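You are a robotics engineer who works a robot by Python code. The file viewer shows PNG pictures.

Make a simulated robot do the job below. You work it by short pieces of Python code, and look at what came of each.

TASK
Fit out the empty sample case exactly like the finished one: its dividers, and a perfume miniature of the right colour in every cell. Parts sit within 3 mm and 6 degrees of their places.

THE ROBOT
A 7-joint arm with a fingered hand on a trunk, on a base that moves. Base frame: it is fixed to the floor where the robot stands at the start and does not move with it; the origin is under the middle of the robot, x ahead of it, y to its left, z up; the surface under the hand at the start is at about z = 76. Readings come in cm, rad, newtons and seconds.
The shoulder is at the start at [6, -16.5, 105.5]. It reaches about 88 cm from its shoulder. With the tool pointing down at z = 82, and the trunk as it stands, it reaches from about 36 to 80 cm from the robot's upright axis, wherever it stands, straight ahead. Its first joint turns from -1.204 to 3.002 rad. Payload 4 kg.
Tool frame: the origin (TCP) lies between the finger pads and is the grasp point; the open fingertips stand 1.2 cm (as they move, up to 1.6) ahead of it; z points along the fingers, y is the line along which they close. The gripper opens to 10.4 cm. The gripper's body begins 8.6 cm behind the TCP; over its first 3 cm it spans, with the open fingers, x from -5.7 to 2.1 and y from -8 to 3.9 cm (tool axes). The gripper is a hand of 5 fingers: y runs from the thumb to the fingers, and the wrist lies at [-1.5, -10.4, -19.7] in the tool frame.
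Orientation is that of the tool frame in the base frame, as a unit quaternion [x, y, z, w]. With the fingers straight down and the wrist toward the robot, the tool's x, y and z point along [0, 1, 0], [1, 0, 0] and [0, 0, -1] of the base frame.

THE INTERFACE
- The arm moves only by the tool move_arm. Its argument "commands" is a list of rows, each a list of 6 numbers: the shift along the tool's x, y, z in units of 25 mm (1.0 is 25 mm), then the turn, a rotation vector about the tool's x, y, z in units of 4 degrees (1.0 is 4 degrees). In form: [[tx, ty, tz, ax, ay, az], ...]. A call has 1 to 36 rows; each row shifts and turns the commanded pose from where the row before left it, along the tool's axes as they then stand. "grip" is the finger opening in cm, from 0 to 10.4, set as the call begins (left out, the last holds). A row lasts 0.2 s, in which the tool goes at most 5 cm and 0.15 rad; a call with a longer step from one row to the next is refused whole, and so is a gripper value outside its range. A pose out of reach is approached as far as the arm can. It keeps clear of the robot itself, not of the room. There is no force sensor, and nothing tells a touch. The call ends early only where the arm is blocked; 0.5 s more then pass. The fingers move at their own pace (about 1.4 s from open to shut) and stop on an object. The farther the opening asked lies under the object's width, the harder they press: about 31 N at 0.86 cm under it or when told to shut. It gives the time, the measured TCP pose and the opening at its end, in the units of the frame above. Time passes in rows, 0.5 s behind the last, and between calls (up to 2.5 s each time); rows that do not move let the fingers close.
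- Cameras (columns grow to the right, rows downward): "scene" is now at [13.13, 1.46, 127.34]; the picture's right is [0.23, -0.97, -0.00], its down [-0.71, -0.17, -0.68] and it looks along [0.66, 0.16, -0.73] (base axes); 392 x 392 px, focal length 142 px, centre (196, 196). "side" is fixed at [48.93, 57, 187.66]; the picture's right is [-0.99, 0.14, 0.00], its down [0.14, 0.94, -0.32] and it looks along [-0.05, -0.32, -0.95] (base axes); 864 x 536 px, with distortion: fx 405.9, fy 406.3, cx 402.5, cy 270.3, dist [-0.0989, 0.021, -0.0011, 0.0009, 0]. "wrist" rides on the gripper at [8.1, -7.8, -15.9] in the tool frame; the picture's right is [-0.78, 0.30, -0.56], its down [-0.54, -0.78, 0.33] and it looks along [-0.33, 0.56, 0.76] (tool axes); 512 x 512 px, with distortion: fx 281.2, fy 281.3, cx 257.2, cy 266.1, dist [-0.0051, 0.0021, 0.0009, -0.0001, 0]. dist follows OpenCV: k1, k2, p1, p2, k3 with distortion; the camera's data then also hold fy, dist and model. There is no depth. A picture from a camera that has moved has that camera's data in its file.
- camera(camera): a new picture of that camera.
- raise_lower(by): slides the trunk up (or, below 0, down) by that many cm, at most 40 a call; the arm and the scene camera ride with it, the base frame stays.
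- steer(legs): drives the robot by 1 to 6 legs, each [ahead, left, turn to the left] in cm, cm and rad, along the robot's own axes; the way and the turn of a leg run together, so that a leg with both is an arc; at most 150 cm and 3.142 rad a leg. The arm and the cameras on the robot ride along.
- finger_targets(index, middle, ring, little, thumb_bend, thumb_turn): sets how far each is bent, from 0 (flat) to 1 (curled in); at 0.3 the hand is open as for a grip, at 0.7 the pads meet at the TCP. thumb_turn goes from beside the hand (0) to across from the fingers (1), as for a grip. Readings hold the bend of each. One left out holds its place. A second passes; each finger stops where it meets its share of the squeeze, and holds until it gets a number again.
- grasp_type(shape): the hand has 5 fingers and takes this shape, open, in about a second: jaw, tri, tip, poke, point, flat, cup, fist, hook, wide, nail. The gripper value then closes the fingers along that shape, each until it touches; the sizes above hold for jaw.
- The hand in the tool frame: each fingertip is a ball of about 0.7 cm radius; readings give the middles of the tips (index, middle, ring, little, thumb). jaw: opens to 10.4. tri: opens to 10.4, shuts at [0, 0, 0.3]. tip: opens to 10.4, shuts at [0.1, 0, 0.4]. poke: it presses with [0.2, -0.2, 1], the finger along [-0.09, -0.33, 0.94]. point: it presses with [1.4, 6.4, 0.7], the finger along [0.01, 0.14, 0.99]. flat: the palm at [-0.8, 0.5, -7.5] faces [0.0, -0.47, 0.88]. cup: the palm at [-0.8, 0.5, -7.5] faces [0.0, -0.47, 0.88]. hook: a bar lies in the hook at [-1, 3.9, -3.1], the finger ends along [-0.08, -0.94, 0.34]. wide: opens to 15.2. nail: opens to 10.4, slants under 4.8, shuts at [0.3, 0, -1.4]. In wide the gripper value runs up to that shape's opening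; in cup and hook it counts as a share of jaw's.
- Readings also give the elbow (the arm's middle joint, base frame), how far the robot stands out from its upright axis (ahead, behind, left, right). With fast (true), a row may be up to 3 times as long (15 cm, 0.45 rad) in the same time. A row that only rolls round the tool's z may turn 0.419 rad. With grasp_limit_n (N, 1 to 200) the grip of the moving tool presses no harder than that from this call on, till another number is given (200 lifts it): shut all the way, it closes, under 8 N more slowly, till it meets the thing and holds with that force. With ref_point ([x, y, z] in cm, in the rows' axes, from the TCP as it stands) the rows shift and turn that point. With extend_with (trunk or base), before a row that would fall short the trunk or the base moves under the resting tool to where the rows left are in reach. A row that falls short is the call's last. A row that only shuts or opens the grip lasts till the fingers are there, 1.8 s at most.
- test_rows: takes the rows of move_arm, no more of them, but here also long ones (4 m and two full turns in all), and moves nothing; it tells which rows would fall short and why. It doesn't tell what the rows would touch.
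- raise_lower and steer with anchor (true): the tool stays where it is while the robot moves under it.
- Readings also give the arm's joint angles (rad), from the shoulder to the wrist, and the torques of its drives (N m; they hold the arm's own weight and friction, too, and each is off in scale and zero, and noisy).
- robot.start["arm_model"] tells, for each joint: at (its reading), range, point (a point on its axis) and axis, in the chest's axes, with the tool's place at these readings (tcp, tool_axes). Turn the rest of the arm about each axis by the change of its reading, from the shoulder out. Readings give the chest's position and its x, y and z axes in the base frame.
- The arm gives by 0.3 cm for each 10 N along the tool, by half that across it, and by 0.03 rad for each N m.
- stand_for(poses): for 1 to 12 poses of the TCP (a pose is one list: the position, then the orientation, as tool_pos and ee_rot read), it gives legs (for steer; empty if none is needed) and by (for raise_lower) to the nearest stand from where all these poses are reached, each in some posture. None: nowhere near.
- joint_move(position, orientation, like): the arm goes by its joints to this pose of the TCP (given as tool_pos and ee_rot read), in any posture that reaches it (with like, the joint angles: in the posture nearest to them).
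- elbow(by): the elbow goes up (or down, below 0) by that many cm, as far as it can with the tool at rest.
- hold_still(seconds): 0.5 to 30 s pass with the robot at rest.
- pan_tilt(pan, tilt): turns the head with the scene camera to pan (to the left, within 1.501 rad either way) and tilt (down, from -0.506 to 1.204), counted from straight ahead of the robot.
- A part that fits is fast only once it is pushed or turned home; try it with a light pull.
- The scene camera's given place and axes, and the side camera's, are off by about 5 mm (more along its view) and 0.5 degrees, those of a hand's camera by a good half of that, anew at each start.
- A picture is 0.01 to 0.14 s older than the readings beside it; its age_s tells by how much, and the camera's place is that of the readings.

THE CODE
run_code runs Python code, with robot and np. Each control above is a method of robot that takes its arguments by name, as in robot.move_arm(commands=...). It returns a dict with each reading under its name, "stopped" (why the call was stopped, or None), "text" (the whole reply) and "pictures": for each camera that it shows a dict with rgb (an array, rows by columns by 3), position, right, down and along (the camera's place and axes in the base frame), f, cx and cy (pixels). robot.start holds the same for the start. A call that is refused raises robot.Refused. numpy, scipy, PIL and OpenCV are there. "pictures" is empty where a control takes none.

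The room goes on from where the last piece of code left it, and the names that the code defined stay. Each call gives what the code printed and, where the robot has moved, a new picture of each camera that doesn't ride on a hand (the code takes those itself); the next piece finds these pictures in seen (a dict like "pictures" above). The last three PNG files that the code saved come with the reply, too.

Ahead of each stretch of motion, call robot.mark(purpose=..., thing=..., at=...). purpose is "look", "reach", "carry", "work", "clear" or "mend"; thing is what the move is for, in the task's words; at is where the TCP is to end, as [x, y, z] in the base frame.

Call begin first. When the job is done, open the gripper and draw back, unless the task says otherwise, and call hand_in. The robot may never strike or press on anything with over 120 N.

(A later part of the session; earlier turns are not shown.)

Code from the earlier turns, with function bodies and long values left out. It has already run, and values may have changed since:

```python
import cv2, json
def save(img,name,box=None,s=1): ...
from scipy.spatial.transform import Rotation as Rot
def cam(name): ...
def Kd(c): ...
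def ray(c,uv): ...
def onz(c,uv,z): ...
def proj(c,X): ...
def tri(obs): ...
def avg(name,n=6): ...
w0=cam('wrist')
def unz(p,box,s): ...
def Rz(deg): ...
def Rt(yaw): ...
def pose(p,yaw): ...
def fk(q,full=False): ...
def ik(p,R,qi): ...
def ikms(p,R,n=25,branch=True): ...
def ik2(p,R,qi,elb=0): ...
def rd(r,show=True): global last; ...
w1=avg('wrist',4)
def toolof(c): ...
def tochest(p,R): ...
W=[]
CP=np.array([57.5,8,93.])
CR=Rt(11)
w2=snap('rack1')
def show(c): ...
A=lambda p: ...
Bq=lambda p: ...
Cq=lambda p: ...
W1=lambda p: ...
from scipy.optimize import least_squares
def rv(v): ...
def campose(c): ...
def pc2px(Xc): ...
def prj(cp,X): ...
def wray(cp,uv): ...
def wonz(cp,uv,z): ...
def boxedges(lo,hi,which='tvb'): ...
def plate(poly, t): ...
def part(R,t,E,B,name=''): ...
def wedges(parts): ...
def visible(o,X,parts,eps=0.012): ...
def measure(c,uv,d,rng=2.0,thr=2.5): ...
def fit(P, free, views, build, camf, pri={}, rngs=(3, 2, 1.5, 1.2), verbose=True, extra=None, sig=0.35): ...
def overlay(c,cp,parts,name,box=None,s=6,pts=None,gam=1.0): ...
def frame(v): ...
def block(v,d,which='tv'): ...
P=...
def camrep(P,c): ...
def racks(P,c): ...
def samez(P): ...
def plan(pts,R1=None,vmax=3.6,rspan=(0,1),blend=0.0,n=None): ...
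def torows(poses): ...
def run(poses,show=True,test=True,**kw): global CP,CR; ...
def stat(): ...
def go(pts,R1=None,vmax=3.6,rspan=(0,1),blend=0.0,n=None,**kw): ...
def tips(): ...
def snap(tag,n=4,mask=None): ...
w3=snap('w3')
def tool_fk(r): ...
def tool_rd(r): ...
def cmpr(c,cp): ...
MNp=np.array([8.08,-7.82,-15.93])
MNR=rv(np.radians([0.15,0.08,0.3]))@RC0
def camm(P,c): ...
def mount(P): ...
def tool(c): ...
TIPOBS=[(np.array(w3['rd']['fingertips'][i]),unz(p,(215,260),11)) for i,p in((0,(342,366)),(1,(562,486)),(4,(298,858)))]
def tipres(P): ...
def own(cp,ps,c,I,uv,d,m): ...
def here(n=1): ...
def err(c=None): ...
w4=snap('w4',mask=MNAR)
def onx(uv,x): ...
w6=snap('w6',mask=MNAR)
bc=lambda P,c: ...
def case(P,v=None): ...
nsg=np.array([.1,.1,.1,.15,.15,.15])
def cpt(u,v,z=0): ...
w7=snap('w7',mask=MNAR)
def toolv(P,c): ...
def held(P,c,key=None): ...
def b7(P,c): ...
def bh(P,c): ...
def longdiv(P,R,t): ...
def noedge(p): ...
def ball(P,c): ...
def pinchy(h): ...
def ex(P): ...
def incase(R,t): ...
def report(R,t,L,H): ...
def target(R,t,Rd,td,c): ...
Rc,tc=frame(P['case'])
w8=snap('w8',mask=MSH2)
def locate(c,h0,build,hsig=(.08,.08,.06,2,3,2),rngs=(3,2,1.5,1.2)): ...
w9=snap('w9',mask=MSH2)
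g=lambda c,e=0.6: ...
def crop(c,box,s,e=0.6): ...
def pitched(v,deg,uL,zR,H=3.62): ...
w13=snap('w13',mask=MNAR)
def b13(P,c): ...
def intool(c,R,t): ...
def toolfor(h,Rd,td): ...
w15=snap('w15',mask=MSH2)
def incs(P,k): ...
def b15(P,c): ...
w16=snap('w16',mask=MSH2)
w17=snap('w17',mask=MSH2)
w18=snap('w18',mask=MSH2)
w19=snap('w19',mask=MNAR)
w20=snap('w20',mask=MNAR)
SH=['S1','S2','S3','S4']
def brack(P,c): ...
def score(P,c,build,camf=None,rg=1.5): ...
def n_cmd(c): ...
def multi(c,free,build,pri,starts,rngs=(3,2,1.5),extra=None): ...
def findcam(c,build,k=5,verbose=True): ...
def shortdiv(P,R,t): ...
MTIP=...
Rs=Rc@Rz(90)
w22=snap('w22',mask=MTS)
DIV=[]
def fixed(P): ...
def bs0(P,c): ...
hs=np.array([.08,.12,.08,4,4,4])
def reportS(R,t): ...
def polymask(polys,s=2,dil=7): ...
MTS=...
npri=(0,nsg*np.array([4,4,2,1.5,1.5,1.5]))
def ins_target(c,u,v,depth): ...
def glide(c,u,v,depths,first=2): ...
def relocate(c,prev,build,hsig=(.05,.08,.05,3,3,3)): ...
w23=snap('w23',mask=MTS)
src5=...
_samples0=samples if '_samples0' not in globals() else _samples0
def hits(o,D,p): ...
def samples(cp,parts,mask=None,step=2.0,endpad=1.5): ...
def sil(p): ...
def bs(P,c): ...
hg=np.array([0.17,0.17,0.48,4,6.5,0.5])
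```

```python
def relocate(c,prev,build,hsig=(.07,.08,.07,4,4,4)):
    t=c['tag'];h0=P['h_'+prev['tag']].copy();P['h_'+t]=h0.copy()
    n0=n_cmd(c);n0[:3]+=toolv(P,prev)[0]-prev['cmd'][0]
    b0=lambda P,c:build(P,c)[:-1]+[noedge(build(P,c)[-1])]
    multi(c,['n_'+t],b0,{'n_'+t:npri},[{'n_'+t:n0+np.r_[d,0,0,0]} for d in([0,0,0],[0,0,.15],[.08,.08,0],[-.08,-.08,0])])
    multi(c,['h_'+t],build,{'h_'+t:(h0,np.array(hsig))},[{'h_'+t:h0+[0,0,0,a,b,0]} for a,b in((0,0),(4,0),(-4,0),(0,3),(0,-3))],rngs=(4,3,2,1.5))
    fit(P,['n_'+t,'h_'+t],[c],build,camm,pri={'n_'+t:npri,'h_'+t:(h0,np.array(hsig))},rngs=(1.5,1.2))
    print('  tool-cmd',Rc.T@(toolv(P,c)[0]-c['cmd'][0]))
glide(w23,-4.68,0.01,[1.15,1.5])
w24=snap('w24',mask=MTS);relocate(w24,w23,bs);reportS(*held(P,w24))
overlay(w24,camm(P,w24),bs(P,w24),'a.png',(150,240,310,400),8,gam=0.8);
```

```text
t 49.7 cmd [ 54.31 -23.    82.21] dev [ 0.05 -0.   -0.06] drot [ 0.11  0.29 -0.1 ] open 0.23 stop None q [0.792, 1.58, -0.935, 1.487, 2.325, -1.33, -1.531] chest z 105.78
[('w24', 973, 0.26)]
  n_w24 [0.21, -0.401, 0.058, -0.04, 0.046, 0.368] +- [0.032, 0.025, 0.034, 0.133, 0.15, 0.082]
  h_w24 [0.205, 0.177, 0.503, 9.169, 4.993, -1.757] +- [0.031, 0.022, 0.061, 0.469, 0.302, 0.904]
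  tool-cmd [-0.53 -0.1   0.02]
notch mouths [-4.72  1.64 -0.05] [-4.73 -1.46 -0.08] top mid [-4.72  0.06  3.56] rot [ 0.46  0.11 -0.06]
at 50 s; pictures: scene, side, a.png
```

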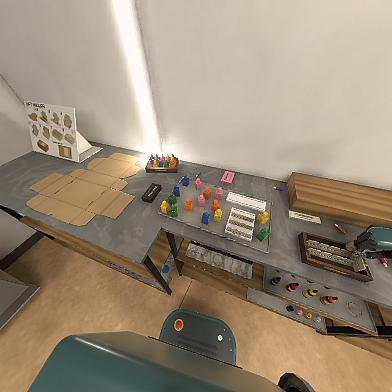

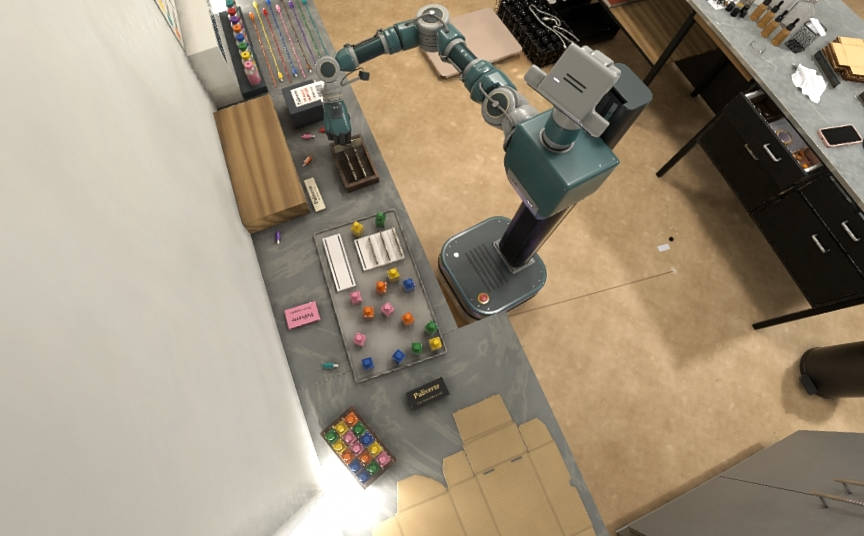

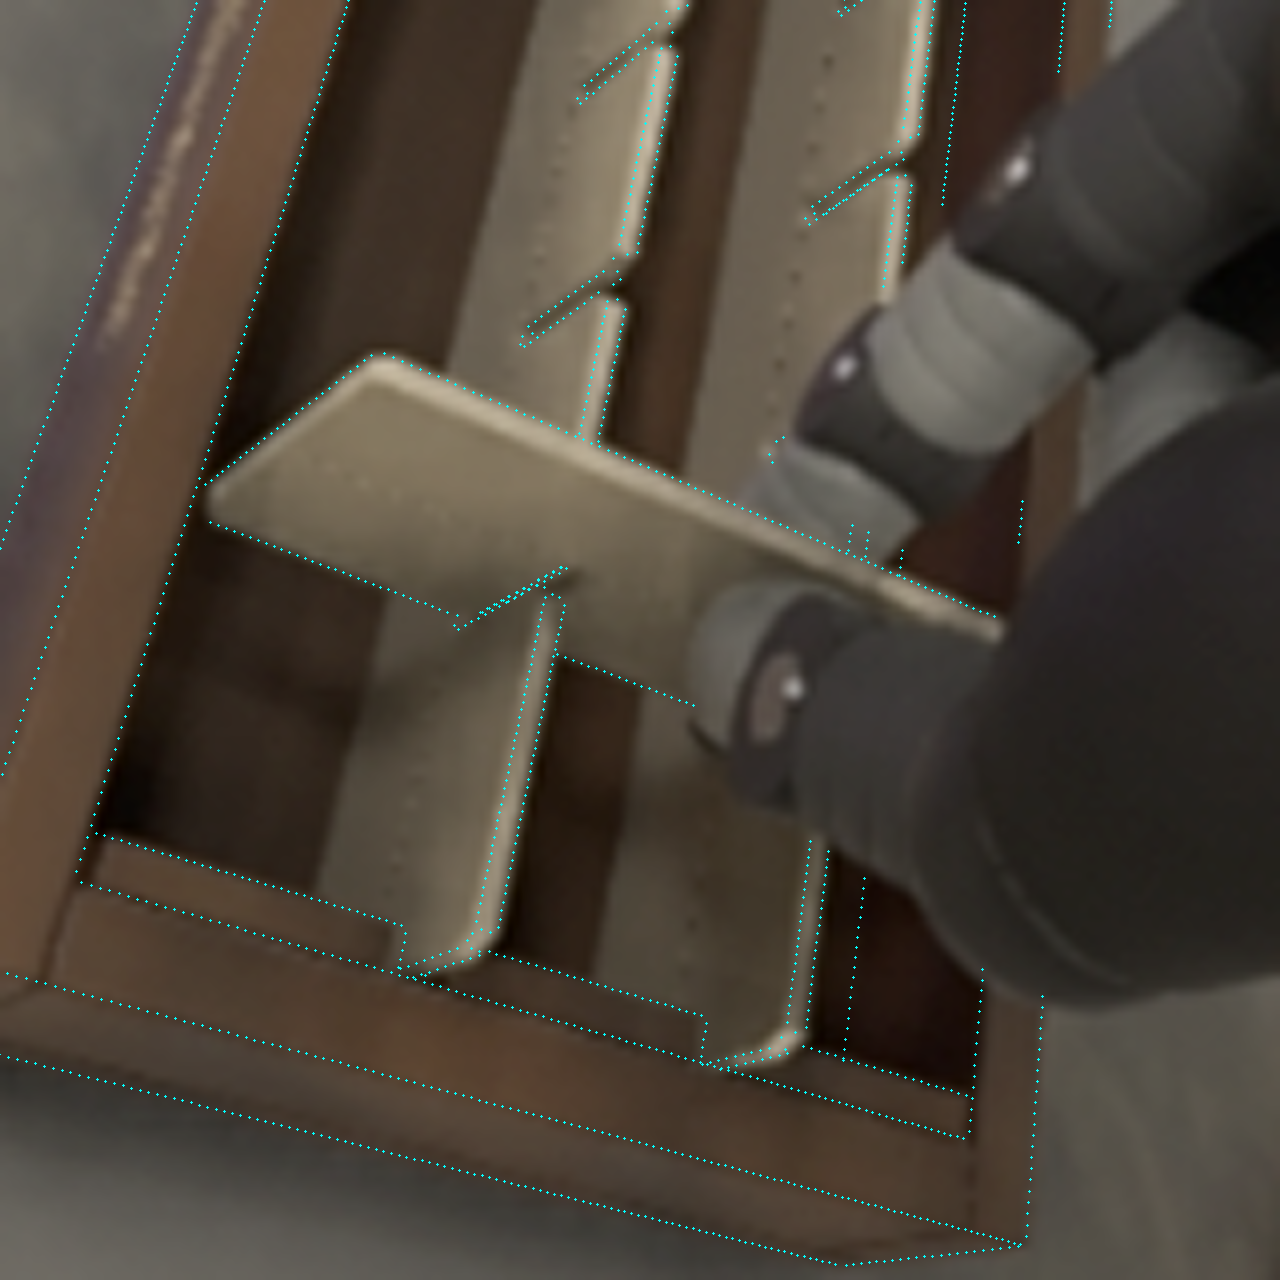

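```python
P['SD'][0]=9.0
go([CP+Rc@np.array([0.03,-0.02,-0.3]),CP+Rc@np.array([0.03,-0.02,-2.35])],vmax=0.6)
w25=snap('w25',mask=MTS);relocate(w25,w24,bs);reportS(*held(P,w25))
overlay(w25,camm(P,w25),bs(P,w25),'a.png',(150,240,310,400),8,gam=0.8);
```

```text
t 51.2 cmd [ 54.32 -22.96  79.86] dev [ 0.16 -0.05 -0.  ] drot [0.24 0.17 0.01] open 0.28 stop None q [0.759, 1.566, -0.962, 1.475, 2.335, -1.29, -1.576] chest z 105.78
[('w25', 1000, 0.23)]
  n_w25 [0.077, -0.508, -0.018, 0.159, -0.038, -0.26] +- [0.026, 0.018, 0.027, 0.113, 0.129, 0.07]
  h_w25 [0.236, 0.157, 0.522, 8.902, 5.272, -2.839] +- [0.032, 0.047, 0.063, 1.362, 0.458, 2.684]
  tool-cmd [-0.54 -0.03  0.08]
notch mouths [-4.66  1.73 -2.3 ] [-4.69 -1.37 -2.37] top mid [-4.67  0.09  1.28] rot [ 1.4   0.14 -0.52]
at 51 s; pictures: scene, side, a.png
```

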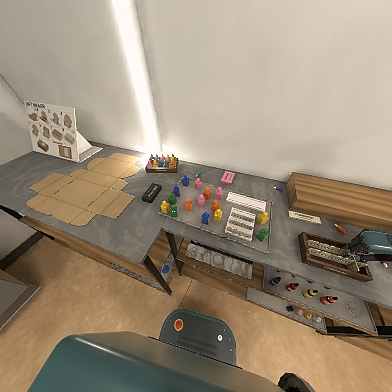

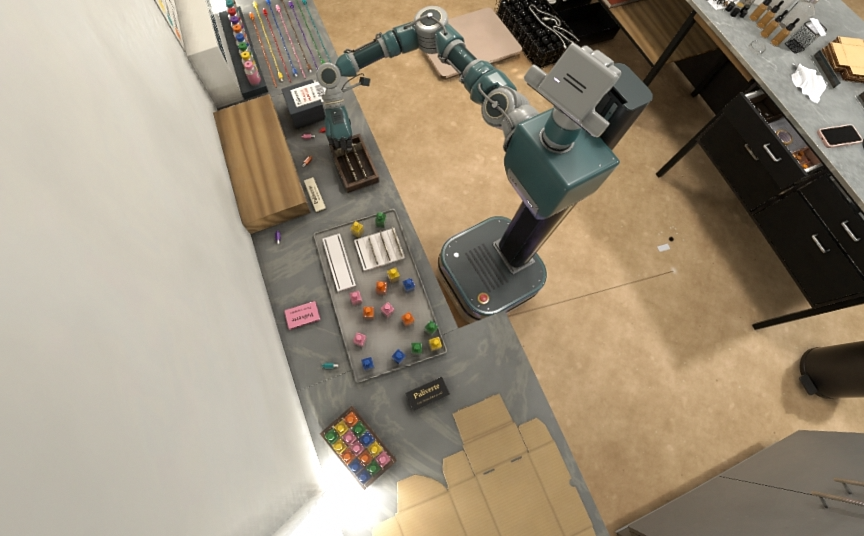

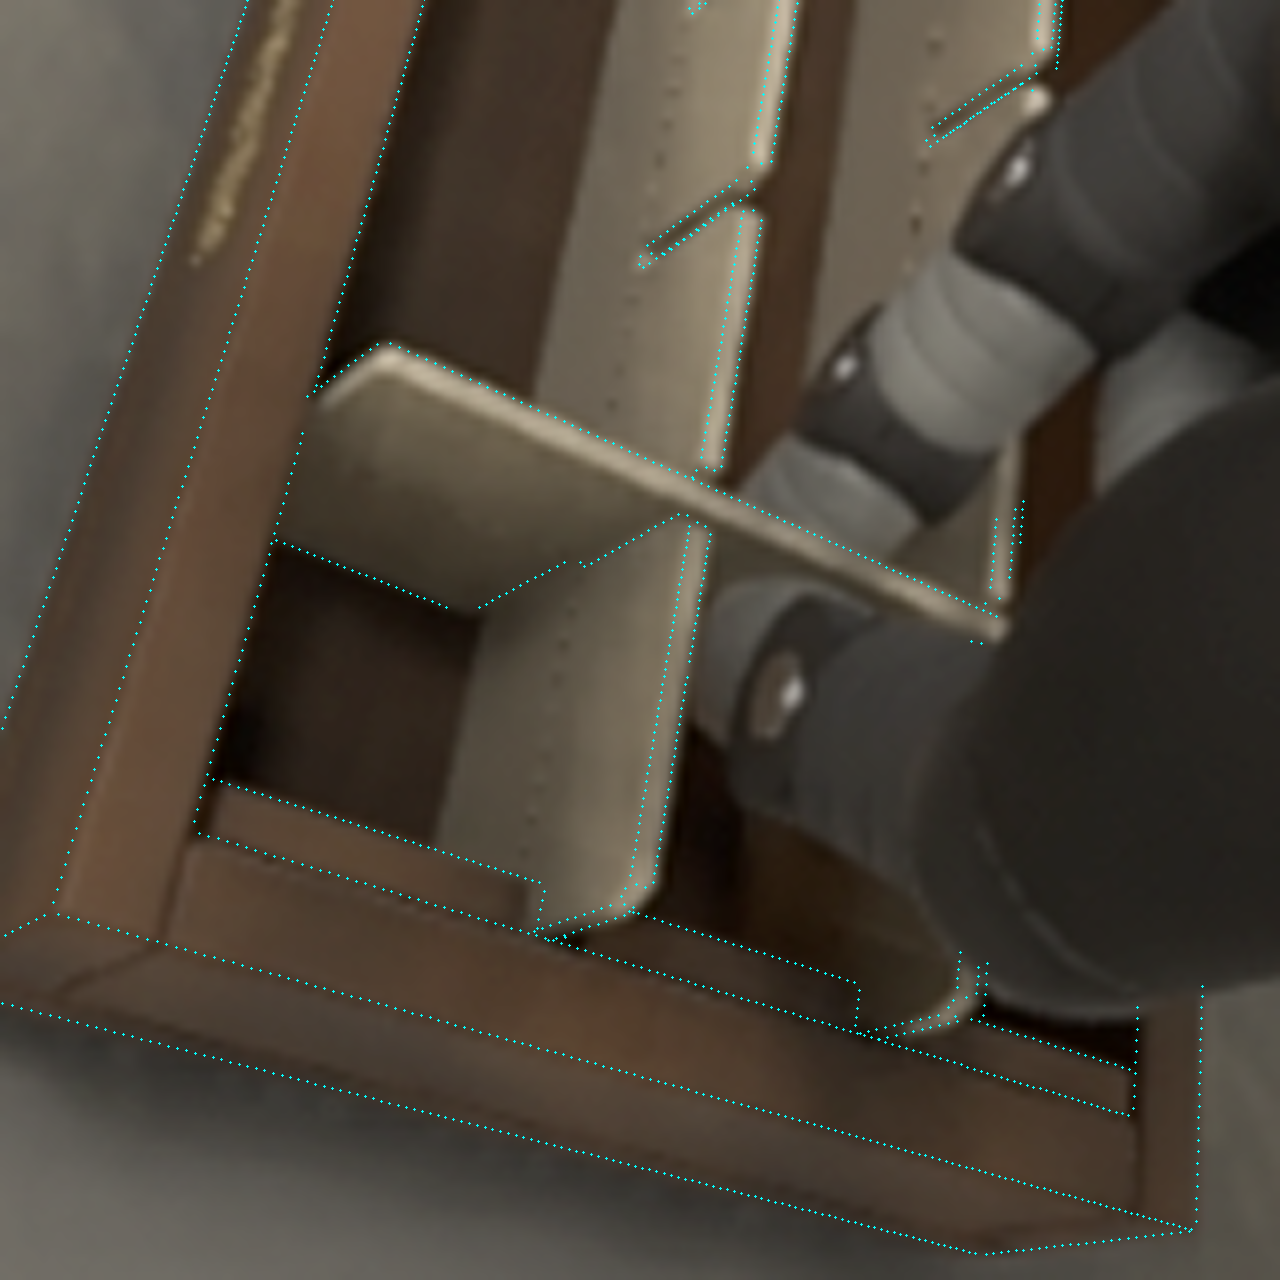

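```python
P['SD'][0]=8.92
P['D1']=np.array([-4.68,0,1.32,90,0,0]);DIV.append('D1')
def bfix(P,c): return fixed(P)
findcam(w19,bfix)
def handeye(groups,contact=()):
    cs_=[(c,gi) for gi,gl in enumerate(groups) for c in gl];cam_=[camm(P,c) for c,_ in cs_]
    cen=[np.mean([cp[0] for cp,(c,gi) in zip(cam_,cs_) if gi==k],0) for k in range(len(groups))]
    def f(x,pr=False):
        m=x[:6];mp,mR=MNp+MNR@m[:3],MNR@rv(m[3:]/100);out=[m/np.array([.3,.3,.45,.5,.5,.5])]
        out.append(np.concatenate([(prj((mp,mR),t)[0]-p)/0.7 for t,p in TIPOBS]))
        for (c,gi),(o,R) in zip(cs_,cam_):
            g_=x[6+4*gi:10+4*gi];A=Rz(g_[3]);o=A@(o-cen[gi])+cen[gi]+g_[:3];R=A@R
            Rl=R@mR.T;p=o-Rl@mp
            obs=[(tool_rd(c['rd']),.1,.15),(tool(c),.1,.1)]
            if 'cmd' in c and c['tag'] not in contact:obs.append((c['cmd'],.07,.15))
            for (p2,R2),sp,sr in obs:
                out.append((p-p2)/sp);out.append(np.degrees(Rot.from_matrix(Rl@R2.T).as_rotvec())/(sr+.05))
            if pr:print(c['tag'],[np.round(p-p2,2).tolist() for (p2,_),_,_ in obs])
        return np.concatenate(out)
    r=least_squares(f,np.r_[P['mc'],np.zeros(4*len(groups))]);f(r.x,True)
    sd=np.sqrt(np.diag(np.linalg.inv(r.jac.T@r.jac)))
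    print(r.x[:6],sd[:6],MNp+MNR@r.x[:3]);print(r.x[6:].reshape(-1,4))
    return r.x,cen
hx,cen=handeye([[w1,w2,w3,w4,w6,w13,w20],[w0,w7,w8,w9],[w15,w16,w17,w18,w19,w22,w23,w24,w25]],contact=('w9','w17','w18','w25'))
```

```text
[('w19', 866, 0.26)]
  n_w19 [-0.07, -0.136, -0.051, -0.089, -0.096, 0.292] +- [0.035, 0.027, 0.035, 0.123, 0.146, 0.069]
  score 541 tool-cmd [-0.05 -0.17  0.14]
w1 [[-0.1, 0.08, 0.04], [0.06, 0.08, 0.15]]
w2 [[0.08, -0.01, 0.04], [0.07, 0.01, -0.0], [0.1, 0.0, 0.03]]
w3 [[0.09, -0.09, 0.13], [0.07, -0.0, -0.05], [0.02, 0.0, -0.07]]
w4 [[0.03, -0.02, 0.02], [-0.03, 0.08, 0.07], [-0.01, -0.11, 0.02]]
w6 [[0.03, -0.01, -0.07], [0.05, 0.13, -0.16], [-0.02, -0.07, 0.03]]
w13 [[-0.06, -0.04, -0.01], [-0.06, -0.0, -0.01], [-0.1, 0.07, -0.12]]
w20 [[-0.08, 0.01, -0.05], [-0.1, 0.08, 0.03], [-0.0, -0.05, 0.05]]
w0 [[-0.05, -0.1, 0.03], [0.06, 0.06, 0.04]]
w7 [[0.09, 0.04, -0.07], [-0.01, 0.09, -0.05], [-0.06, 0.02, 0.04]]
w8 [[-0.0, -0.06, 0.12], [0.08, -0.06, -0.07], [-0.02, -0.0, -0.03]]
w9 [[0.03, -0.02, 0.05], [-0.04, 0.01, -0.05]]
w15 [[0.1, 0.05, 0.09], [-0.1, 0.05, 0.04], [0.04, 0.02, 0.09]]
w16 [[-0.01, -0.11, 0.01], [0.01, 0.14, -0.05], [0.02, -0.05, -0.0]]
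w17 [[-0.01, -0.05, -0.04], [-0.07, 0.02, 0.03]]
w18 [[-0.05, -0.02, 0.02], [-0.01, 0.1, -0.12]]
w19 [[-0.07, -0.12, 0.08], [-0.05, 0.03, -0.07], [-0.07, -0.02, 0.11]]
w22 [[0.09, 0.01, -0.02], [0.13, 0.09, -0.05], [0.07, -0.03, -0.04]]
w23 [[-0.05, -0.03, -0.09], [-0.04, 0.02, -0.1], [0.06, 0.04, -0.09]]
w24 [[0.01, -0.04, 0.06], [-0.0, 0.07, 0.03], [0.06, -0.04, 0.0]]
w25 [[-0.17, -0.02, 0.06], [-0.06, -0.05, -0.02]]
[-0.01  0.03 -0.64 -0.21  0.8   0.26] [0.03 0.04 0.05 0.13 0.09 0.17] [  8.28  -8.2  -16.4 ]
[[-0.14  0.18  0.33 -0.17]
 [-0.13  0.22  0.24 -0.15]
 [-0.27  0.3   0.26 -0.33]]
at 51 s; pictures: none, as the robot has not moved
```

```python
old={c['tag']:camm(P,c) for c in [w0,w1,w2]+W if 'n_'+c['tag'] in P}
def shiftmap(keys,gi):
    g_=hx[6+4*gi:10+4*gi]
    for k in keys: P[k][:3]=Rz(g_[3])@(P[k][:3]-cen[gi])+cen[gi]+g_[:3];P[k][3]+=g_[3]
shiftmap(['S1','S2','S3','S4','RL','RS','Lf','Lb','Lb2'],0);shiftmap(['case'],2)
P['mc']=hx[:6].copy();Rc,tc=frame(P['case']);Rs=Rc@Rz(90)
print(P['case'],P['S3'],P['S2'],P['S1'])
findcam(w25,lambda P,c:fixed(P));findcam(w20,lambda P,c:brack(P,c)+[shortdiv(P,*frame(P['S4']))])
def to_short(k,grip=1.4):
    yw=P[k][3];G=P[k][:3]+np.array([0,0,-0.6])+Rt(yw)@np.array([-0.08,0.0,0])
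    robot.mark(purpose='clear',thing='short divider',at=list(CP+[0,0,5]))
    run([(CP+[0,0,0.08],CR)]*2,grip=1.1,test=False,show=False)
    robot.mark(purpose='reach',thing='short divider',at=list(G))
    go([CP+[0,0,5.6],G+[0,0,5.8],G],Rt(yw),vmax=4.0,blend=3.0,rspan=(0.08,0.82),grip=None if abs(grip-1.1)<.3 else grip) if False else go([CP+[0,0,5.6],G+[0,0,5.8],G],Rt(yw),vmax=4.0,blend=3.0,rspan=(0.08,0.82))
    c=snap('g'+k,mask=MTIP);findcam(c,brack);h=intool(c,*frame(P[k]));print(h);tips()
    overlay(c,camm(P,c),brack(P,c),'a.png',(100,220,340,480),5,gam=0.8)
    return c,h
c,h=to_short('S3')
```

```text
[ 53.05 -18.49  79.46  13.04] [50.6  12.44 80.34 10.01] [46.97 11.78 80.35 10.13] [43.33 11.12 80.35 10.08]
[('w25', 1035, 0.26)]
  n_w25 [-0.108, -0.018, -0.044, 0.098, -0.015, -0.548] +- [0.024, 0.015, 0.024, 0.095, 0.12, 0.066]
  score 593 tool-cmd [-0.01 -0.06  0.04]
[('w20', 786, 0.11)]
  n_w20 [-0.019, 0.073, 0.078, 0.037, 0.509, 0.037] +- [0.018, 0.026, 0.014, 0.123, 0.085, 0.055]
  score 639 tool-cmd [-0.   -0.05  0.05]
t 57.5 cmd [50.61 12.36 79.74] dev [-0.01  0.06 -0.02] drot [-0.01  0.16  0.13] open 1.16 stop None q [1.005, 0.742, -1.122, 2.164, 0.6, -1.71, 1.328] chest z 105.44
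[('gS3', 729, 0.17)]
  n_gS3 [0.281, 0.228, 0.001, 0.014, 0.559, -0.119] +- [0.015, 0.026, 0.02, 0.132, 0.089, 0.057]
  score 527 tool-cmd [ 0.08 -0.    0.12]
(array([-0.09,  0.1 ,  0.48]), array([-0.04, -0.3 , -0.06]))
tips [0.11, 1.29, 0.42] [-0.82, -0.41, -4.7] [-0.08, -1.27, 0.39] bend [0.65, 0.93, 0.95, 0.97, 0.66, 1.0]
at 58 s; pictures: scene, side, a.png
```

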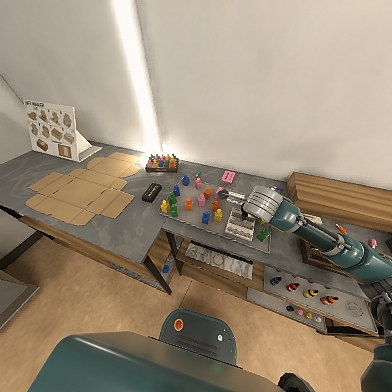

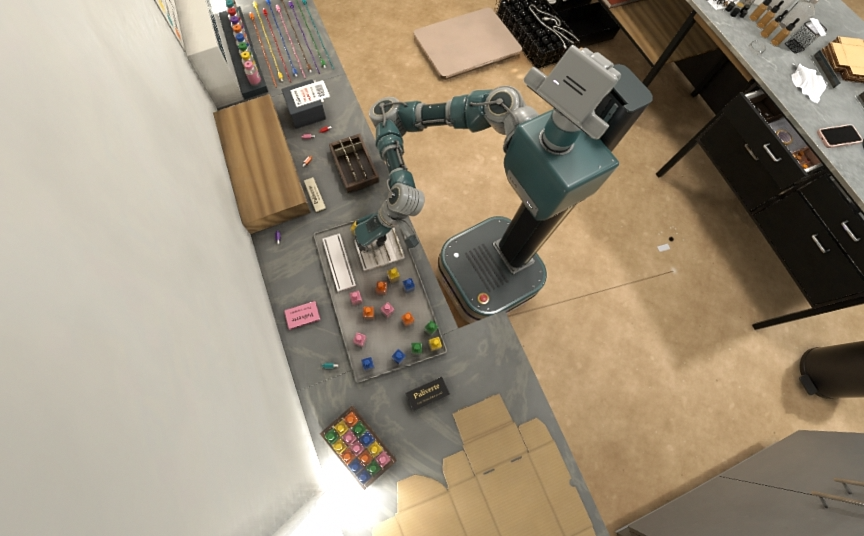

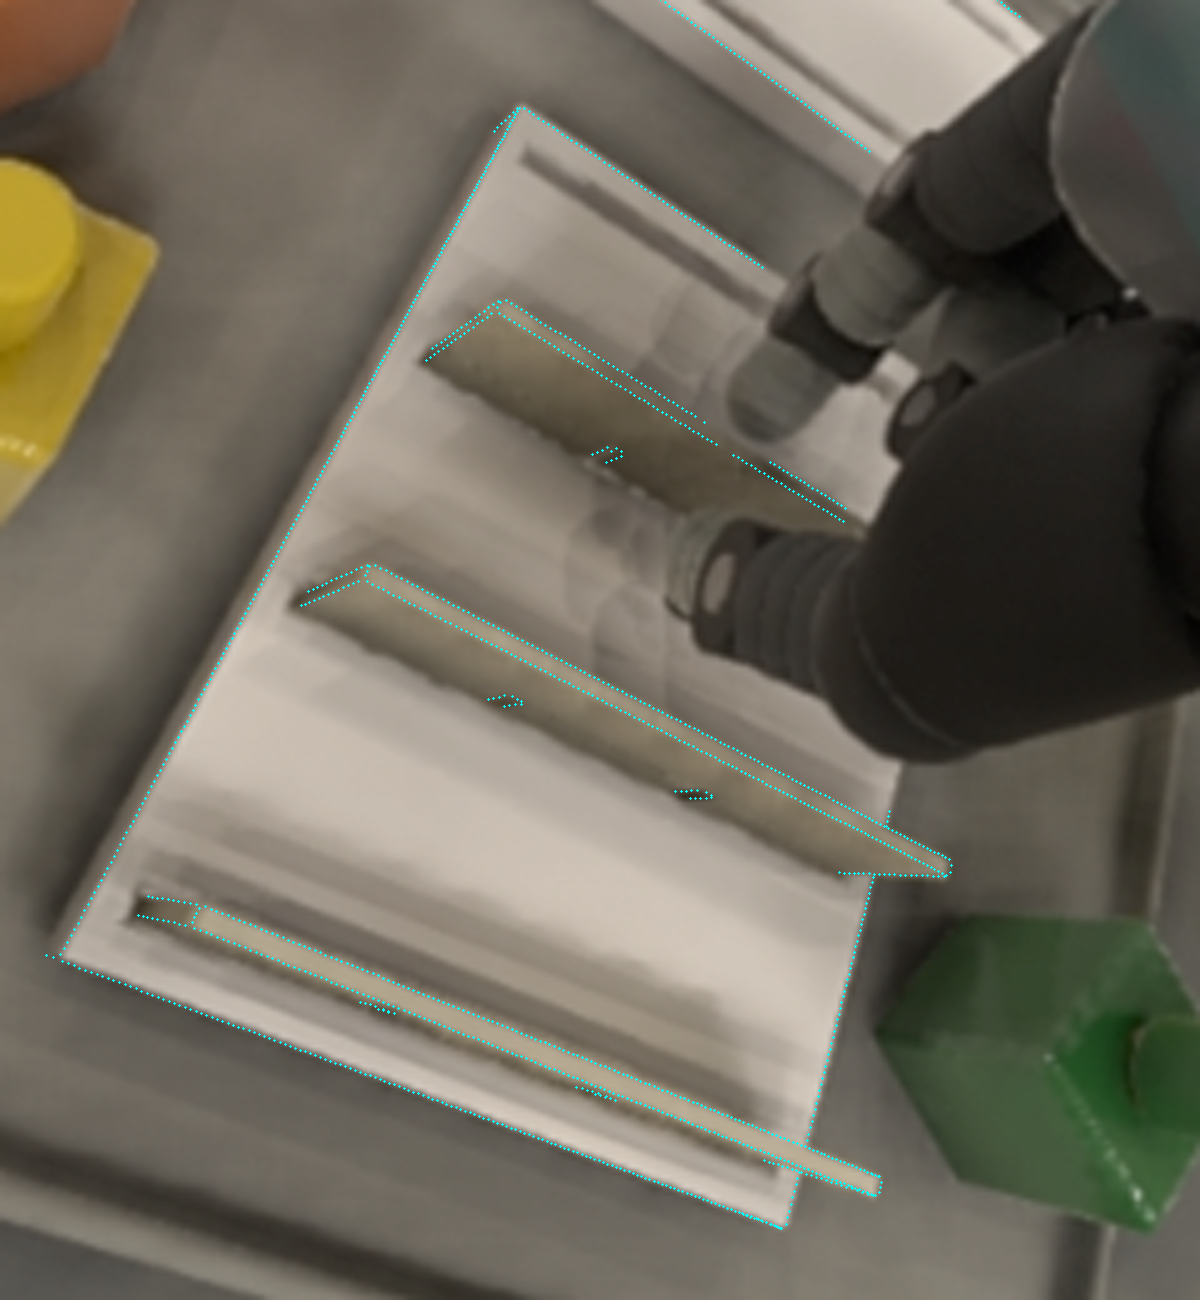

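```python
def carry_short(k,u,h):
    run([(CP,CR)]*2,grip=0,grasp_limit_n=7,test=False,show=False);tips();SH.remove(k)
    hg=np.array([0.03,h[0][1],h[0][2],5.0,5.5,0])
    pn,Rn=toolfor(hg,Rs,cpt(u,0,1.32+3.62+0.65))
    robot.mark(purpose='carry',thing='short divider',at=list(cpt(u,0,0.85)))
    top=87.0
    go([np.r_[CP[:2],top],np.r_[pn[:2]+(CP[:2]-pn[:2])/np.linalg.norm(CP[:2]-pn[:2])*7,top],pn],Rn,vmax=3.6,blend=[3.5,4],rspan=(0.15,0.93))
    c=snap('h'+k,mask=MTS);t=c['tag'];P['h_'+t]=hg.copy();findcam(c,bs0)
    hs=np.array([.08,.1,.08,6,5,5])
    multi(c,['h_'+t],bs,{'h_'+t:(hg,hs)},[{'h_'+t:hg+[0,0,0,a,b,p]} for a,b,p in((0,0,0),(5,0,0),(-5,0,0),(0,4,0),(0,-4,0),(0,0,4),(0,0,-4))],rngs=(4,3,2,1.5))
    fit(P,['n_'+t,'h_'+t],[c],bs,camm,pri={'n_'+t:npri,'h_'+t:(hg,hs)},rngs=(1.5,1.2));reportS(*held(P,c))
    overlay(c,camm(P,c),bs(P,c),'a.png',(150,240,310,400),8,gam=0.8)
    return c
npri=(0,nsg*np.array([2,2,2,2,2,2]))
ch=carry_short('S3',-1.58,h)
```

```text
tips [0.18, 0.91, 0.46] [-0.79, -0.4, -5.28] [-0.03, -0.49, 0.3] bend [0.69, 0.97, 0.99, 1.0, 0.7, 1.0]
t 63.7 cmd [ 53.49 -20.    84.56] dev [ 0.11 -0.03 -0.11] drot [0.3  0.07 0.11] open 0.03 stop None q [0.784, 1.548, -0.829, 1.545, 2.295, -1.408, -1.452] chest z 105.58
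[('hS3', 1109, 0.31)]
  n_hS3 [-0.193, 0.116, 0.027, 0.116, 0.055, -0.277] +- [0.029, 0.024, 0.026, 0.115, 0.128, 0.075]
  score 559 tool-cmd [-0.05  0.01 -0.12]
[('hS3', 1185, 0.3)]
  n_hS3 [-0.207, 0.118, 0.026, 0.118, 0.02, -0.336] +- [0.034, 0.028, 0.029, 0.133, 0.15, 0.08]
  h_hS3 [0.178, 0.224, 0.53, 6.328, 5.451, -2.116] +- [0.037, 0.024, 0.069, 0.482, 0.308, 0.845]
notch mouths [-1.42  1.83  1.97] [-1.34 -1.26  1.87] top mid [-1.41  0.17  5.54] rot [ 1.9  -0.55  1.45]
at 64 s; pictures: scene, side, a.png
```

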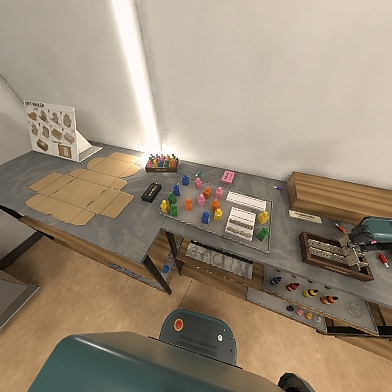

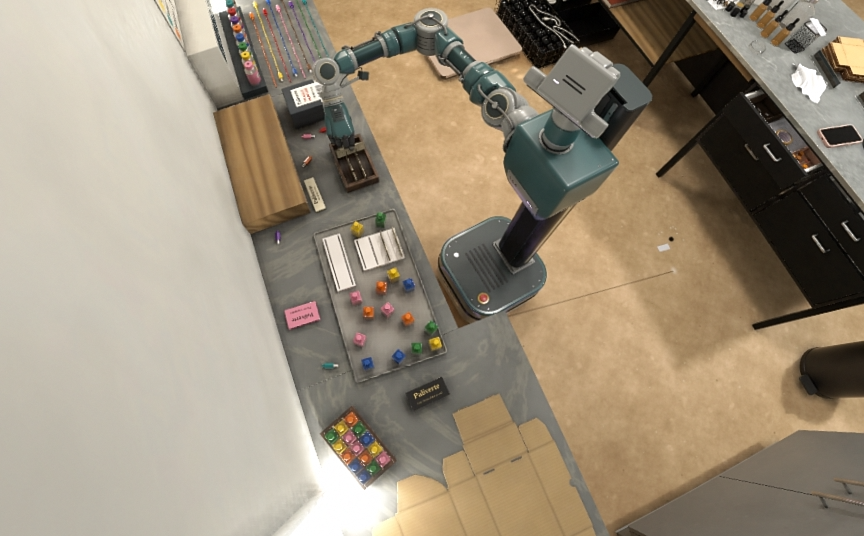

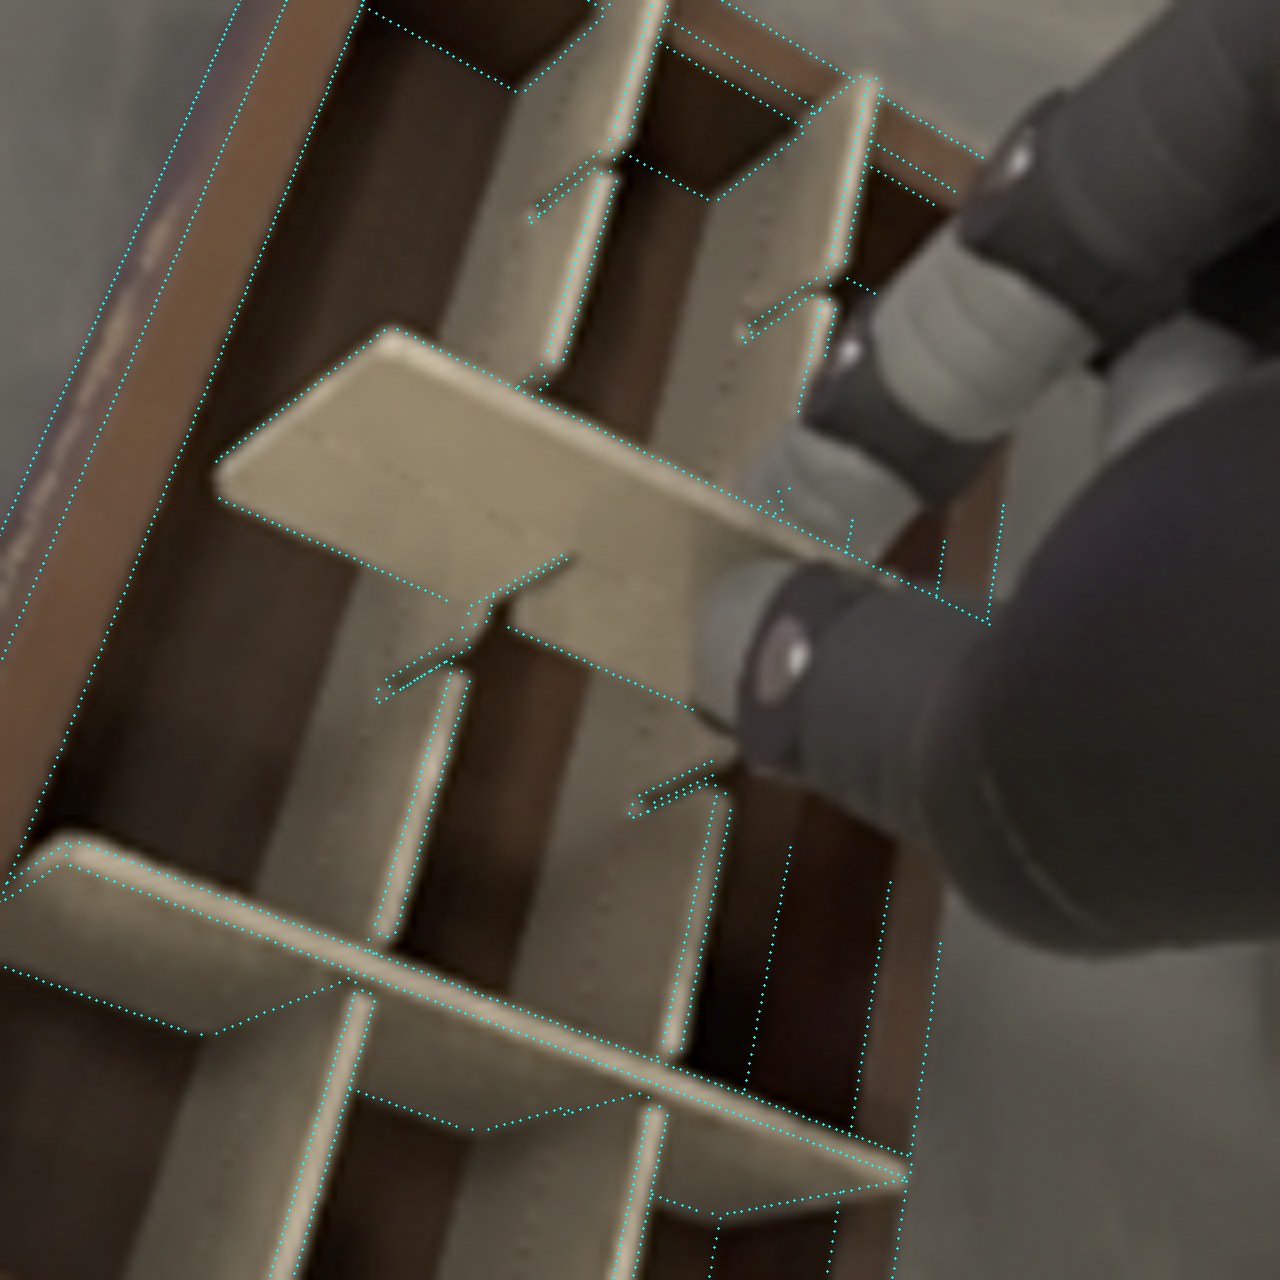

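```python
def enter_short(c,u):
    glide(c,u,0.07,[-0.3,0.1,0.7,1.3])
    c2=snap(c['tag']+'b',mask=MTS);relocate(c2,c,bs);reportS(*held(P,c2))
    overlay(c2,camm(P,c2),bs(P,c2),'a.png',(150,240,310,400),8,gam=0.8)
    return c2
ch2=enter_short(ch,-1.57)
```

```text
t 64.9 cmd [ 53.64 -20.14  82.68] dev [ 0.14  0.03 -0.09] drot [-0.15  0.01 -0.02] open 0.03 stop None q [0.747, 1.573, -0.859, 1.571, 2.3, -1.314, -1.487] chest z 105.58
[('hS3b', 1224, 0.29)]
  n_hS3b [-0.005, 0.083, 0.021, -0.043, 0.173, -0.424] +- [0.03, 0.024, 0.026, 0.123, 0.143, 0.076]
  h_hS3b [0.181, 0.248, 0.522, 5.555, 5.539, -2.436] +- [0.034, 0.023, 0.061, 0.521, 0.322, 0.89]
  tool-cmd [-0.01 -0.01 -0.02]
notch mouths [-1.59  1.62  0.13] [-1.65 -1.48  0.1 ] top mid [-1.58  0.03  3.73] rot [ 0.58  0.57 -1.02]
at 65 s; pictures: scene, side, a.png
```

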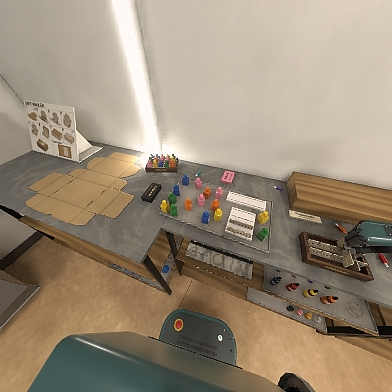

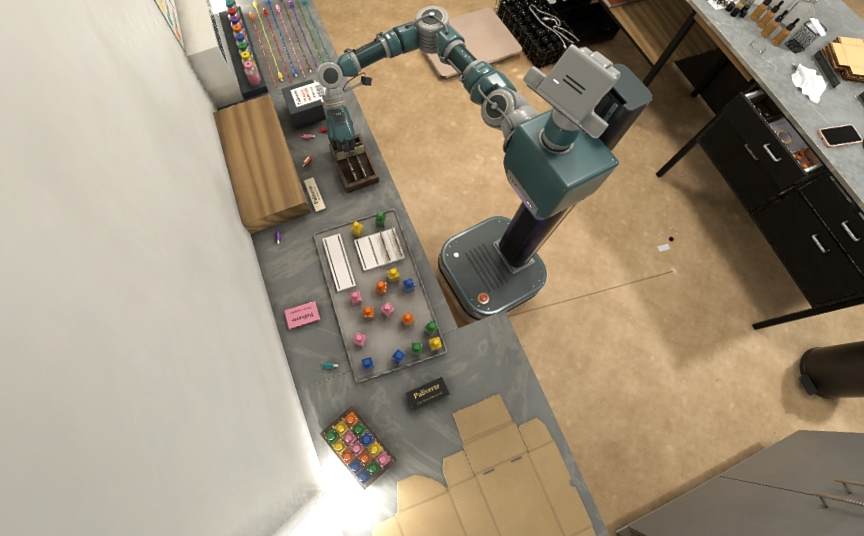

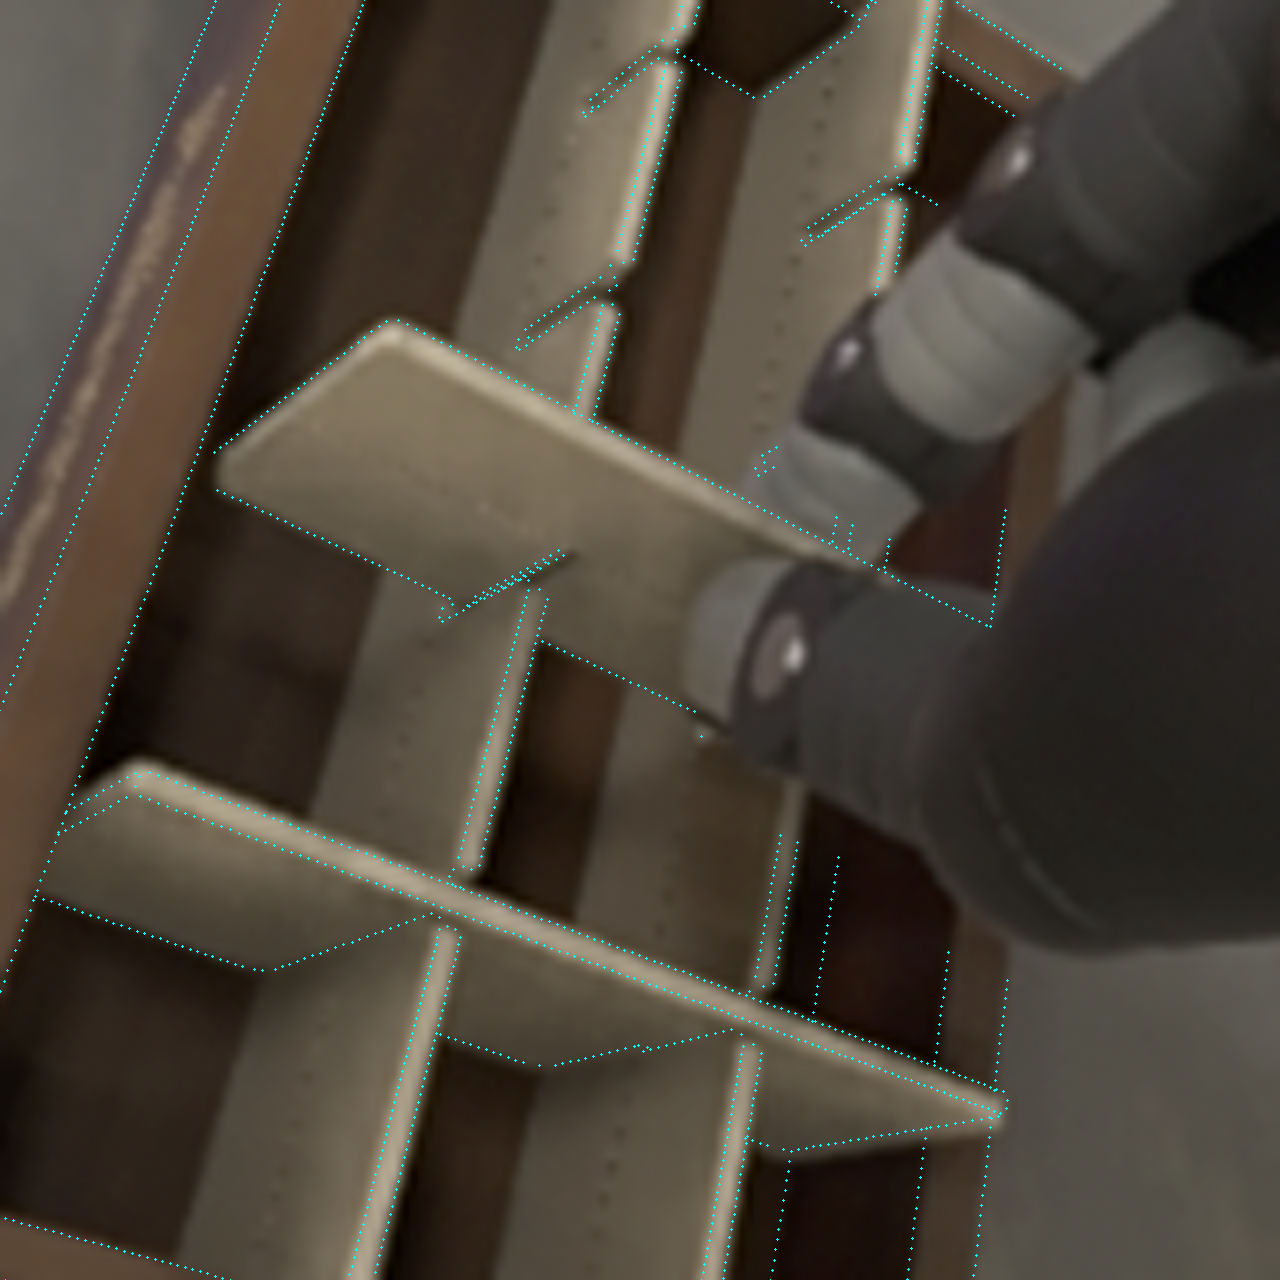

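```python
def home_short(c,u,du=0,dv=0):
    R,t=incase(*held(P,c));dz=t[2]-1.32+0.12
    go([CP+Rc@np.array([du,dv,-0.3]),CP+Rc@np.array([du,dv,-dz])],vmax=0.6)
    c2=snap(c['tag']+'c',mask=MTS);relocate(c2,c,bs);reportS(*held(P,c2))
    overlay(c2,camm(P,c2),bs(P,c2),'a.png',(150,240,310,400),8,gam=0.8)
    return c2
ch3=home_short(ch2,-1.57,0.01,0)
```

```text
t 66.5 cmd [ 53.64 -20.13  80.15] dev [-0.01  0.    0.07] drot [-0.15  0.01 -0.02] open 0.03 stop None q [0.71, 1.56, -0.887, 1.562, 2.306, -1.265, -1.531] chest z 105.59
[('hS3bc', 1249, 0.29)]
  n_hS3bc [-0.13, 0.114, -0.061, 0.187, 0.017, -0.528] +- [0.025, 0.02, 0.023, 0.112, 0.131, 0.068]
  h_hS3bc [0.194, 0.262, 0.527, 5.938, 5.67, -2.395] +- [0.034, 0.042, 0.062, 1.402, 0.451, 2.656]
  tool-cmd [0.02 0.08 0.09]
notch mouths [-1.55  1.71 -2.29] [-1.59 -1.39 -2.31] top mid [-1.53  0.13  1.32] rot [ 0.36  0.57 -0.72]
at 67 s; pictures: scene, side, a.png
```

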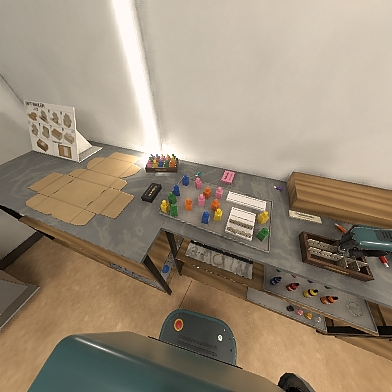

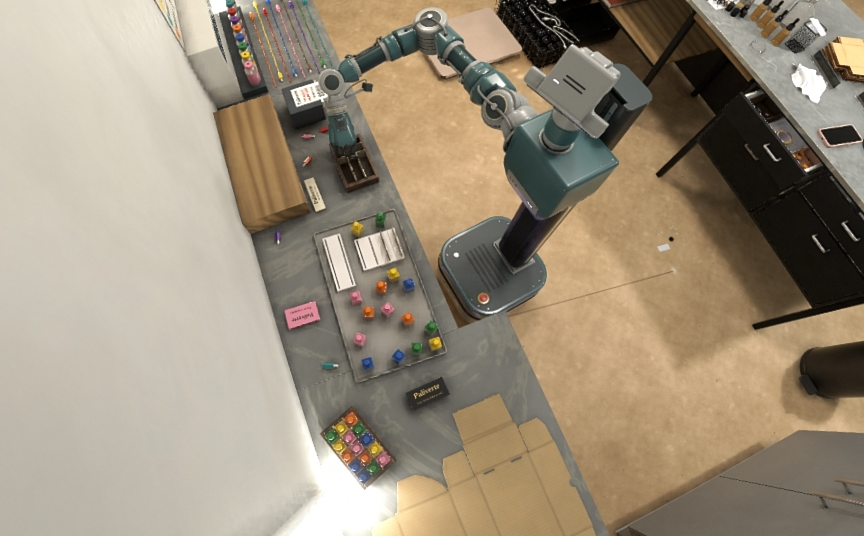

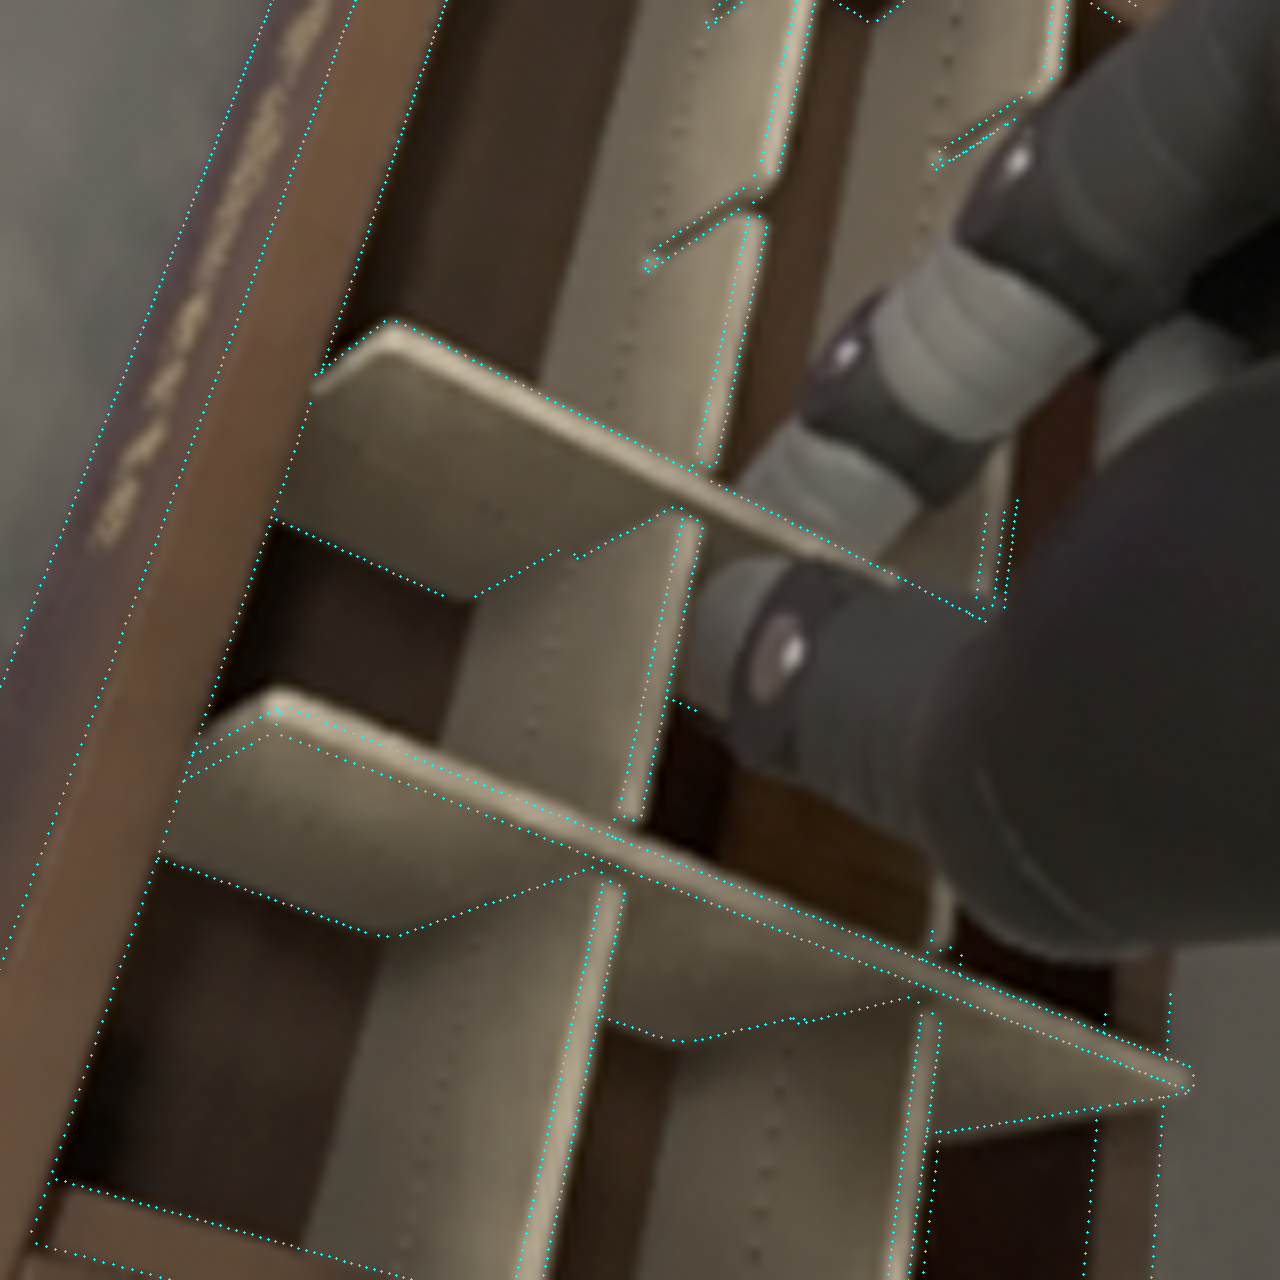

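```python
P['D2']=np.array([-1.56,0,1.32,89.2,0,0]);P['D1'][[0,3]]=[-4.65,89.2];DIV.append('D2')
c,h=to_short('S2')
```

```text
t 72.8 cmd [46.99 11.7  79.75] dev [ 0.09  0.06 -0.14] drot [-0.18  0.15 -0.15] open 1.17 stop None q [0.96, 0.74, -1.124, 2.271, 0.567, -1.789, 1.386] chest z 105.66
[('gS2', 541, 0.18)]
  n_gS2 [0.174, 0.061, 0.09, -0.028, 0.453, -0.214] +- [0.015, 0.029, 0.032, 0.136, 0.11, 0.075]
  score 349 tool-cmd [ 0.17  0.06 -0.09]
(array([-0.18,  0.04,  0.69]), array([ 0.11, -0.25,  0.18]))
tips [0.05, 1.19, 0.47] [-0.91, -0.39, -4.84] [0.02, -1.37, 0.39] bend [0.65, 0.93, 0.95, 0.96, 0.65, 1.0]
at 73 s; pictures: scene, side, a.png
```

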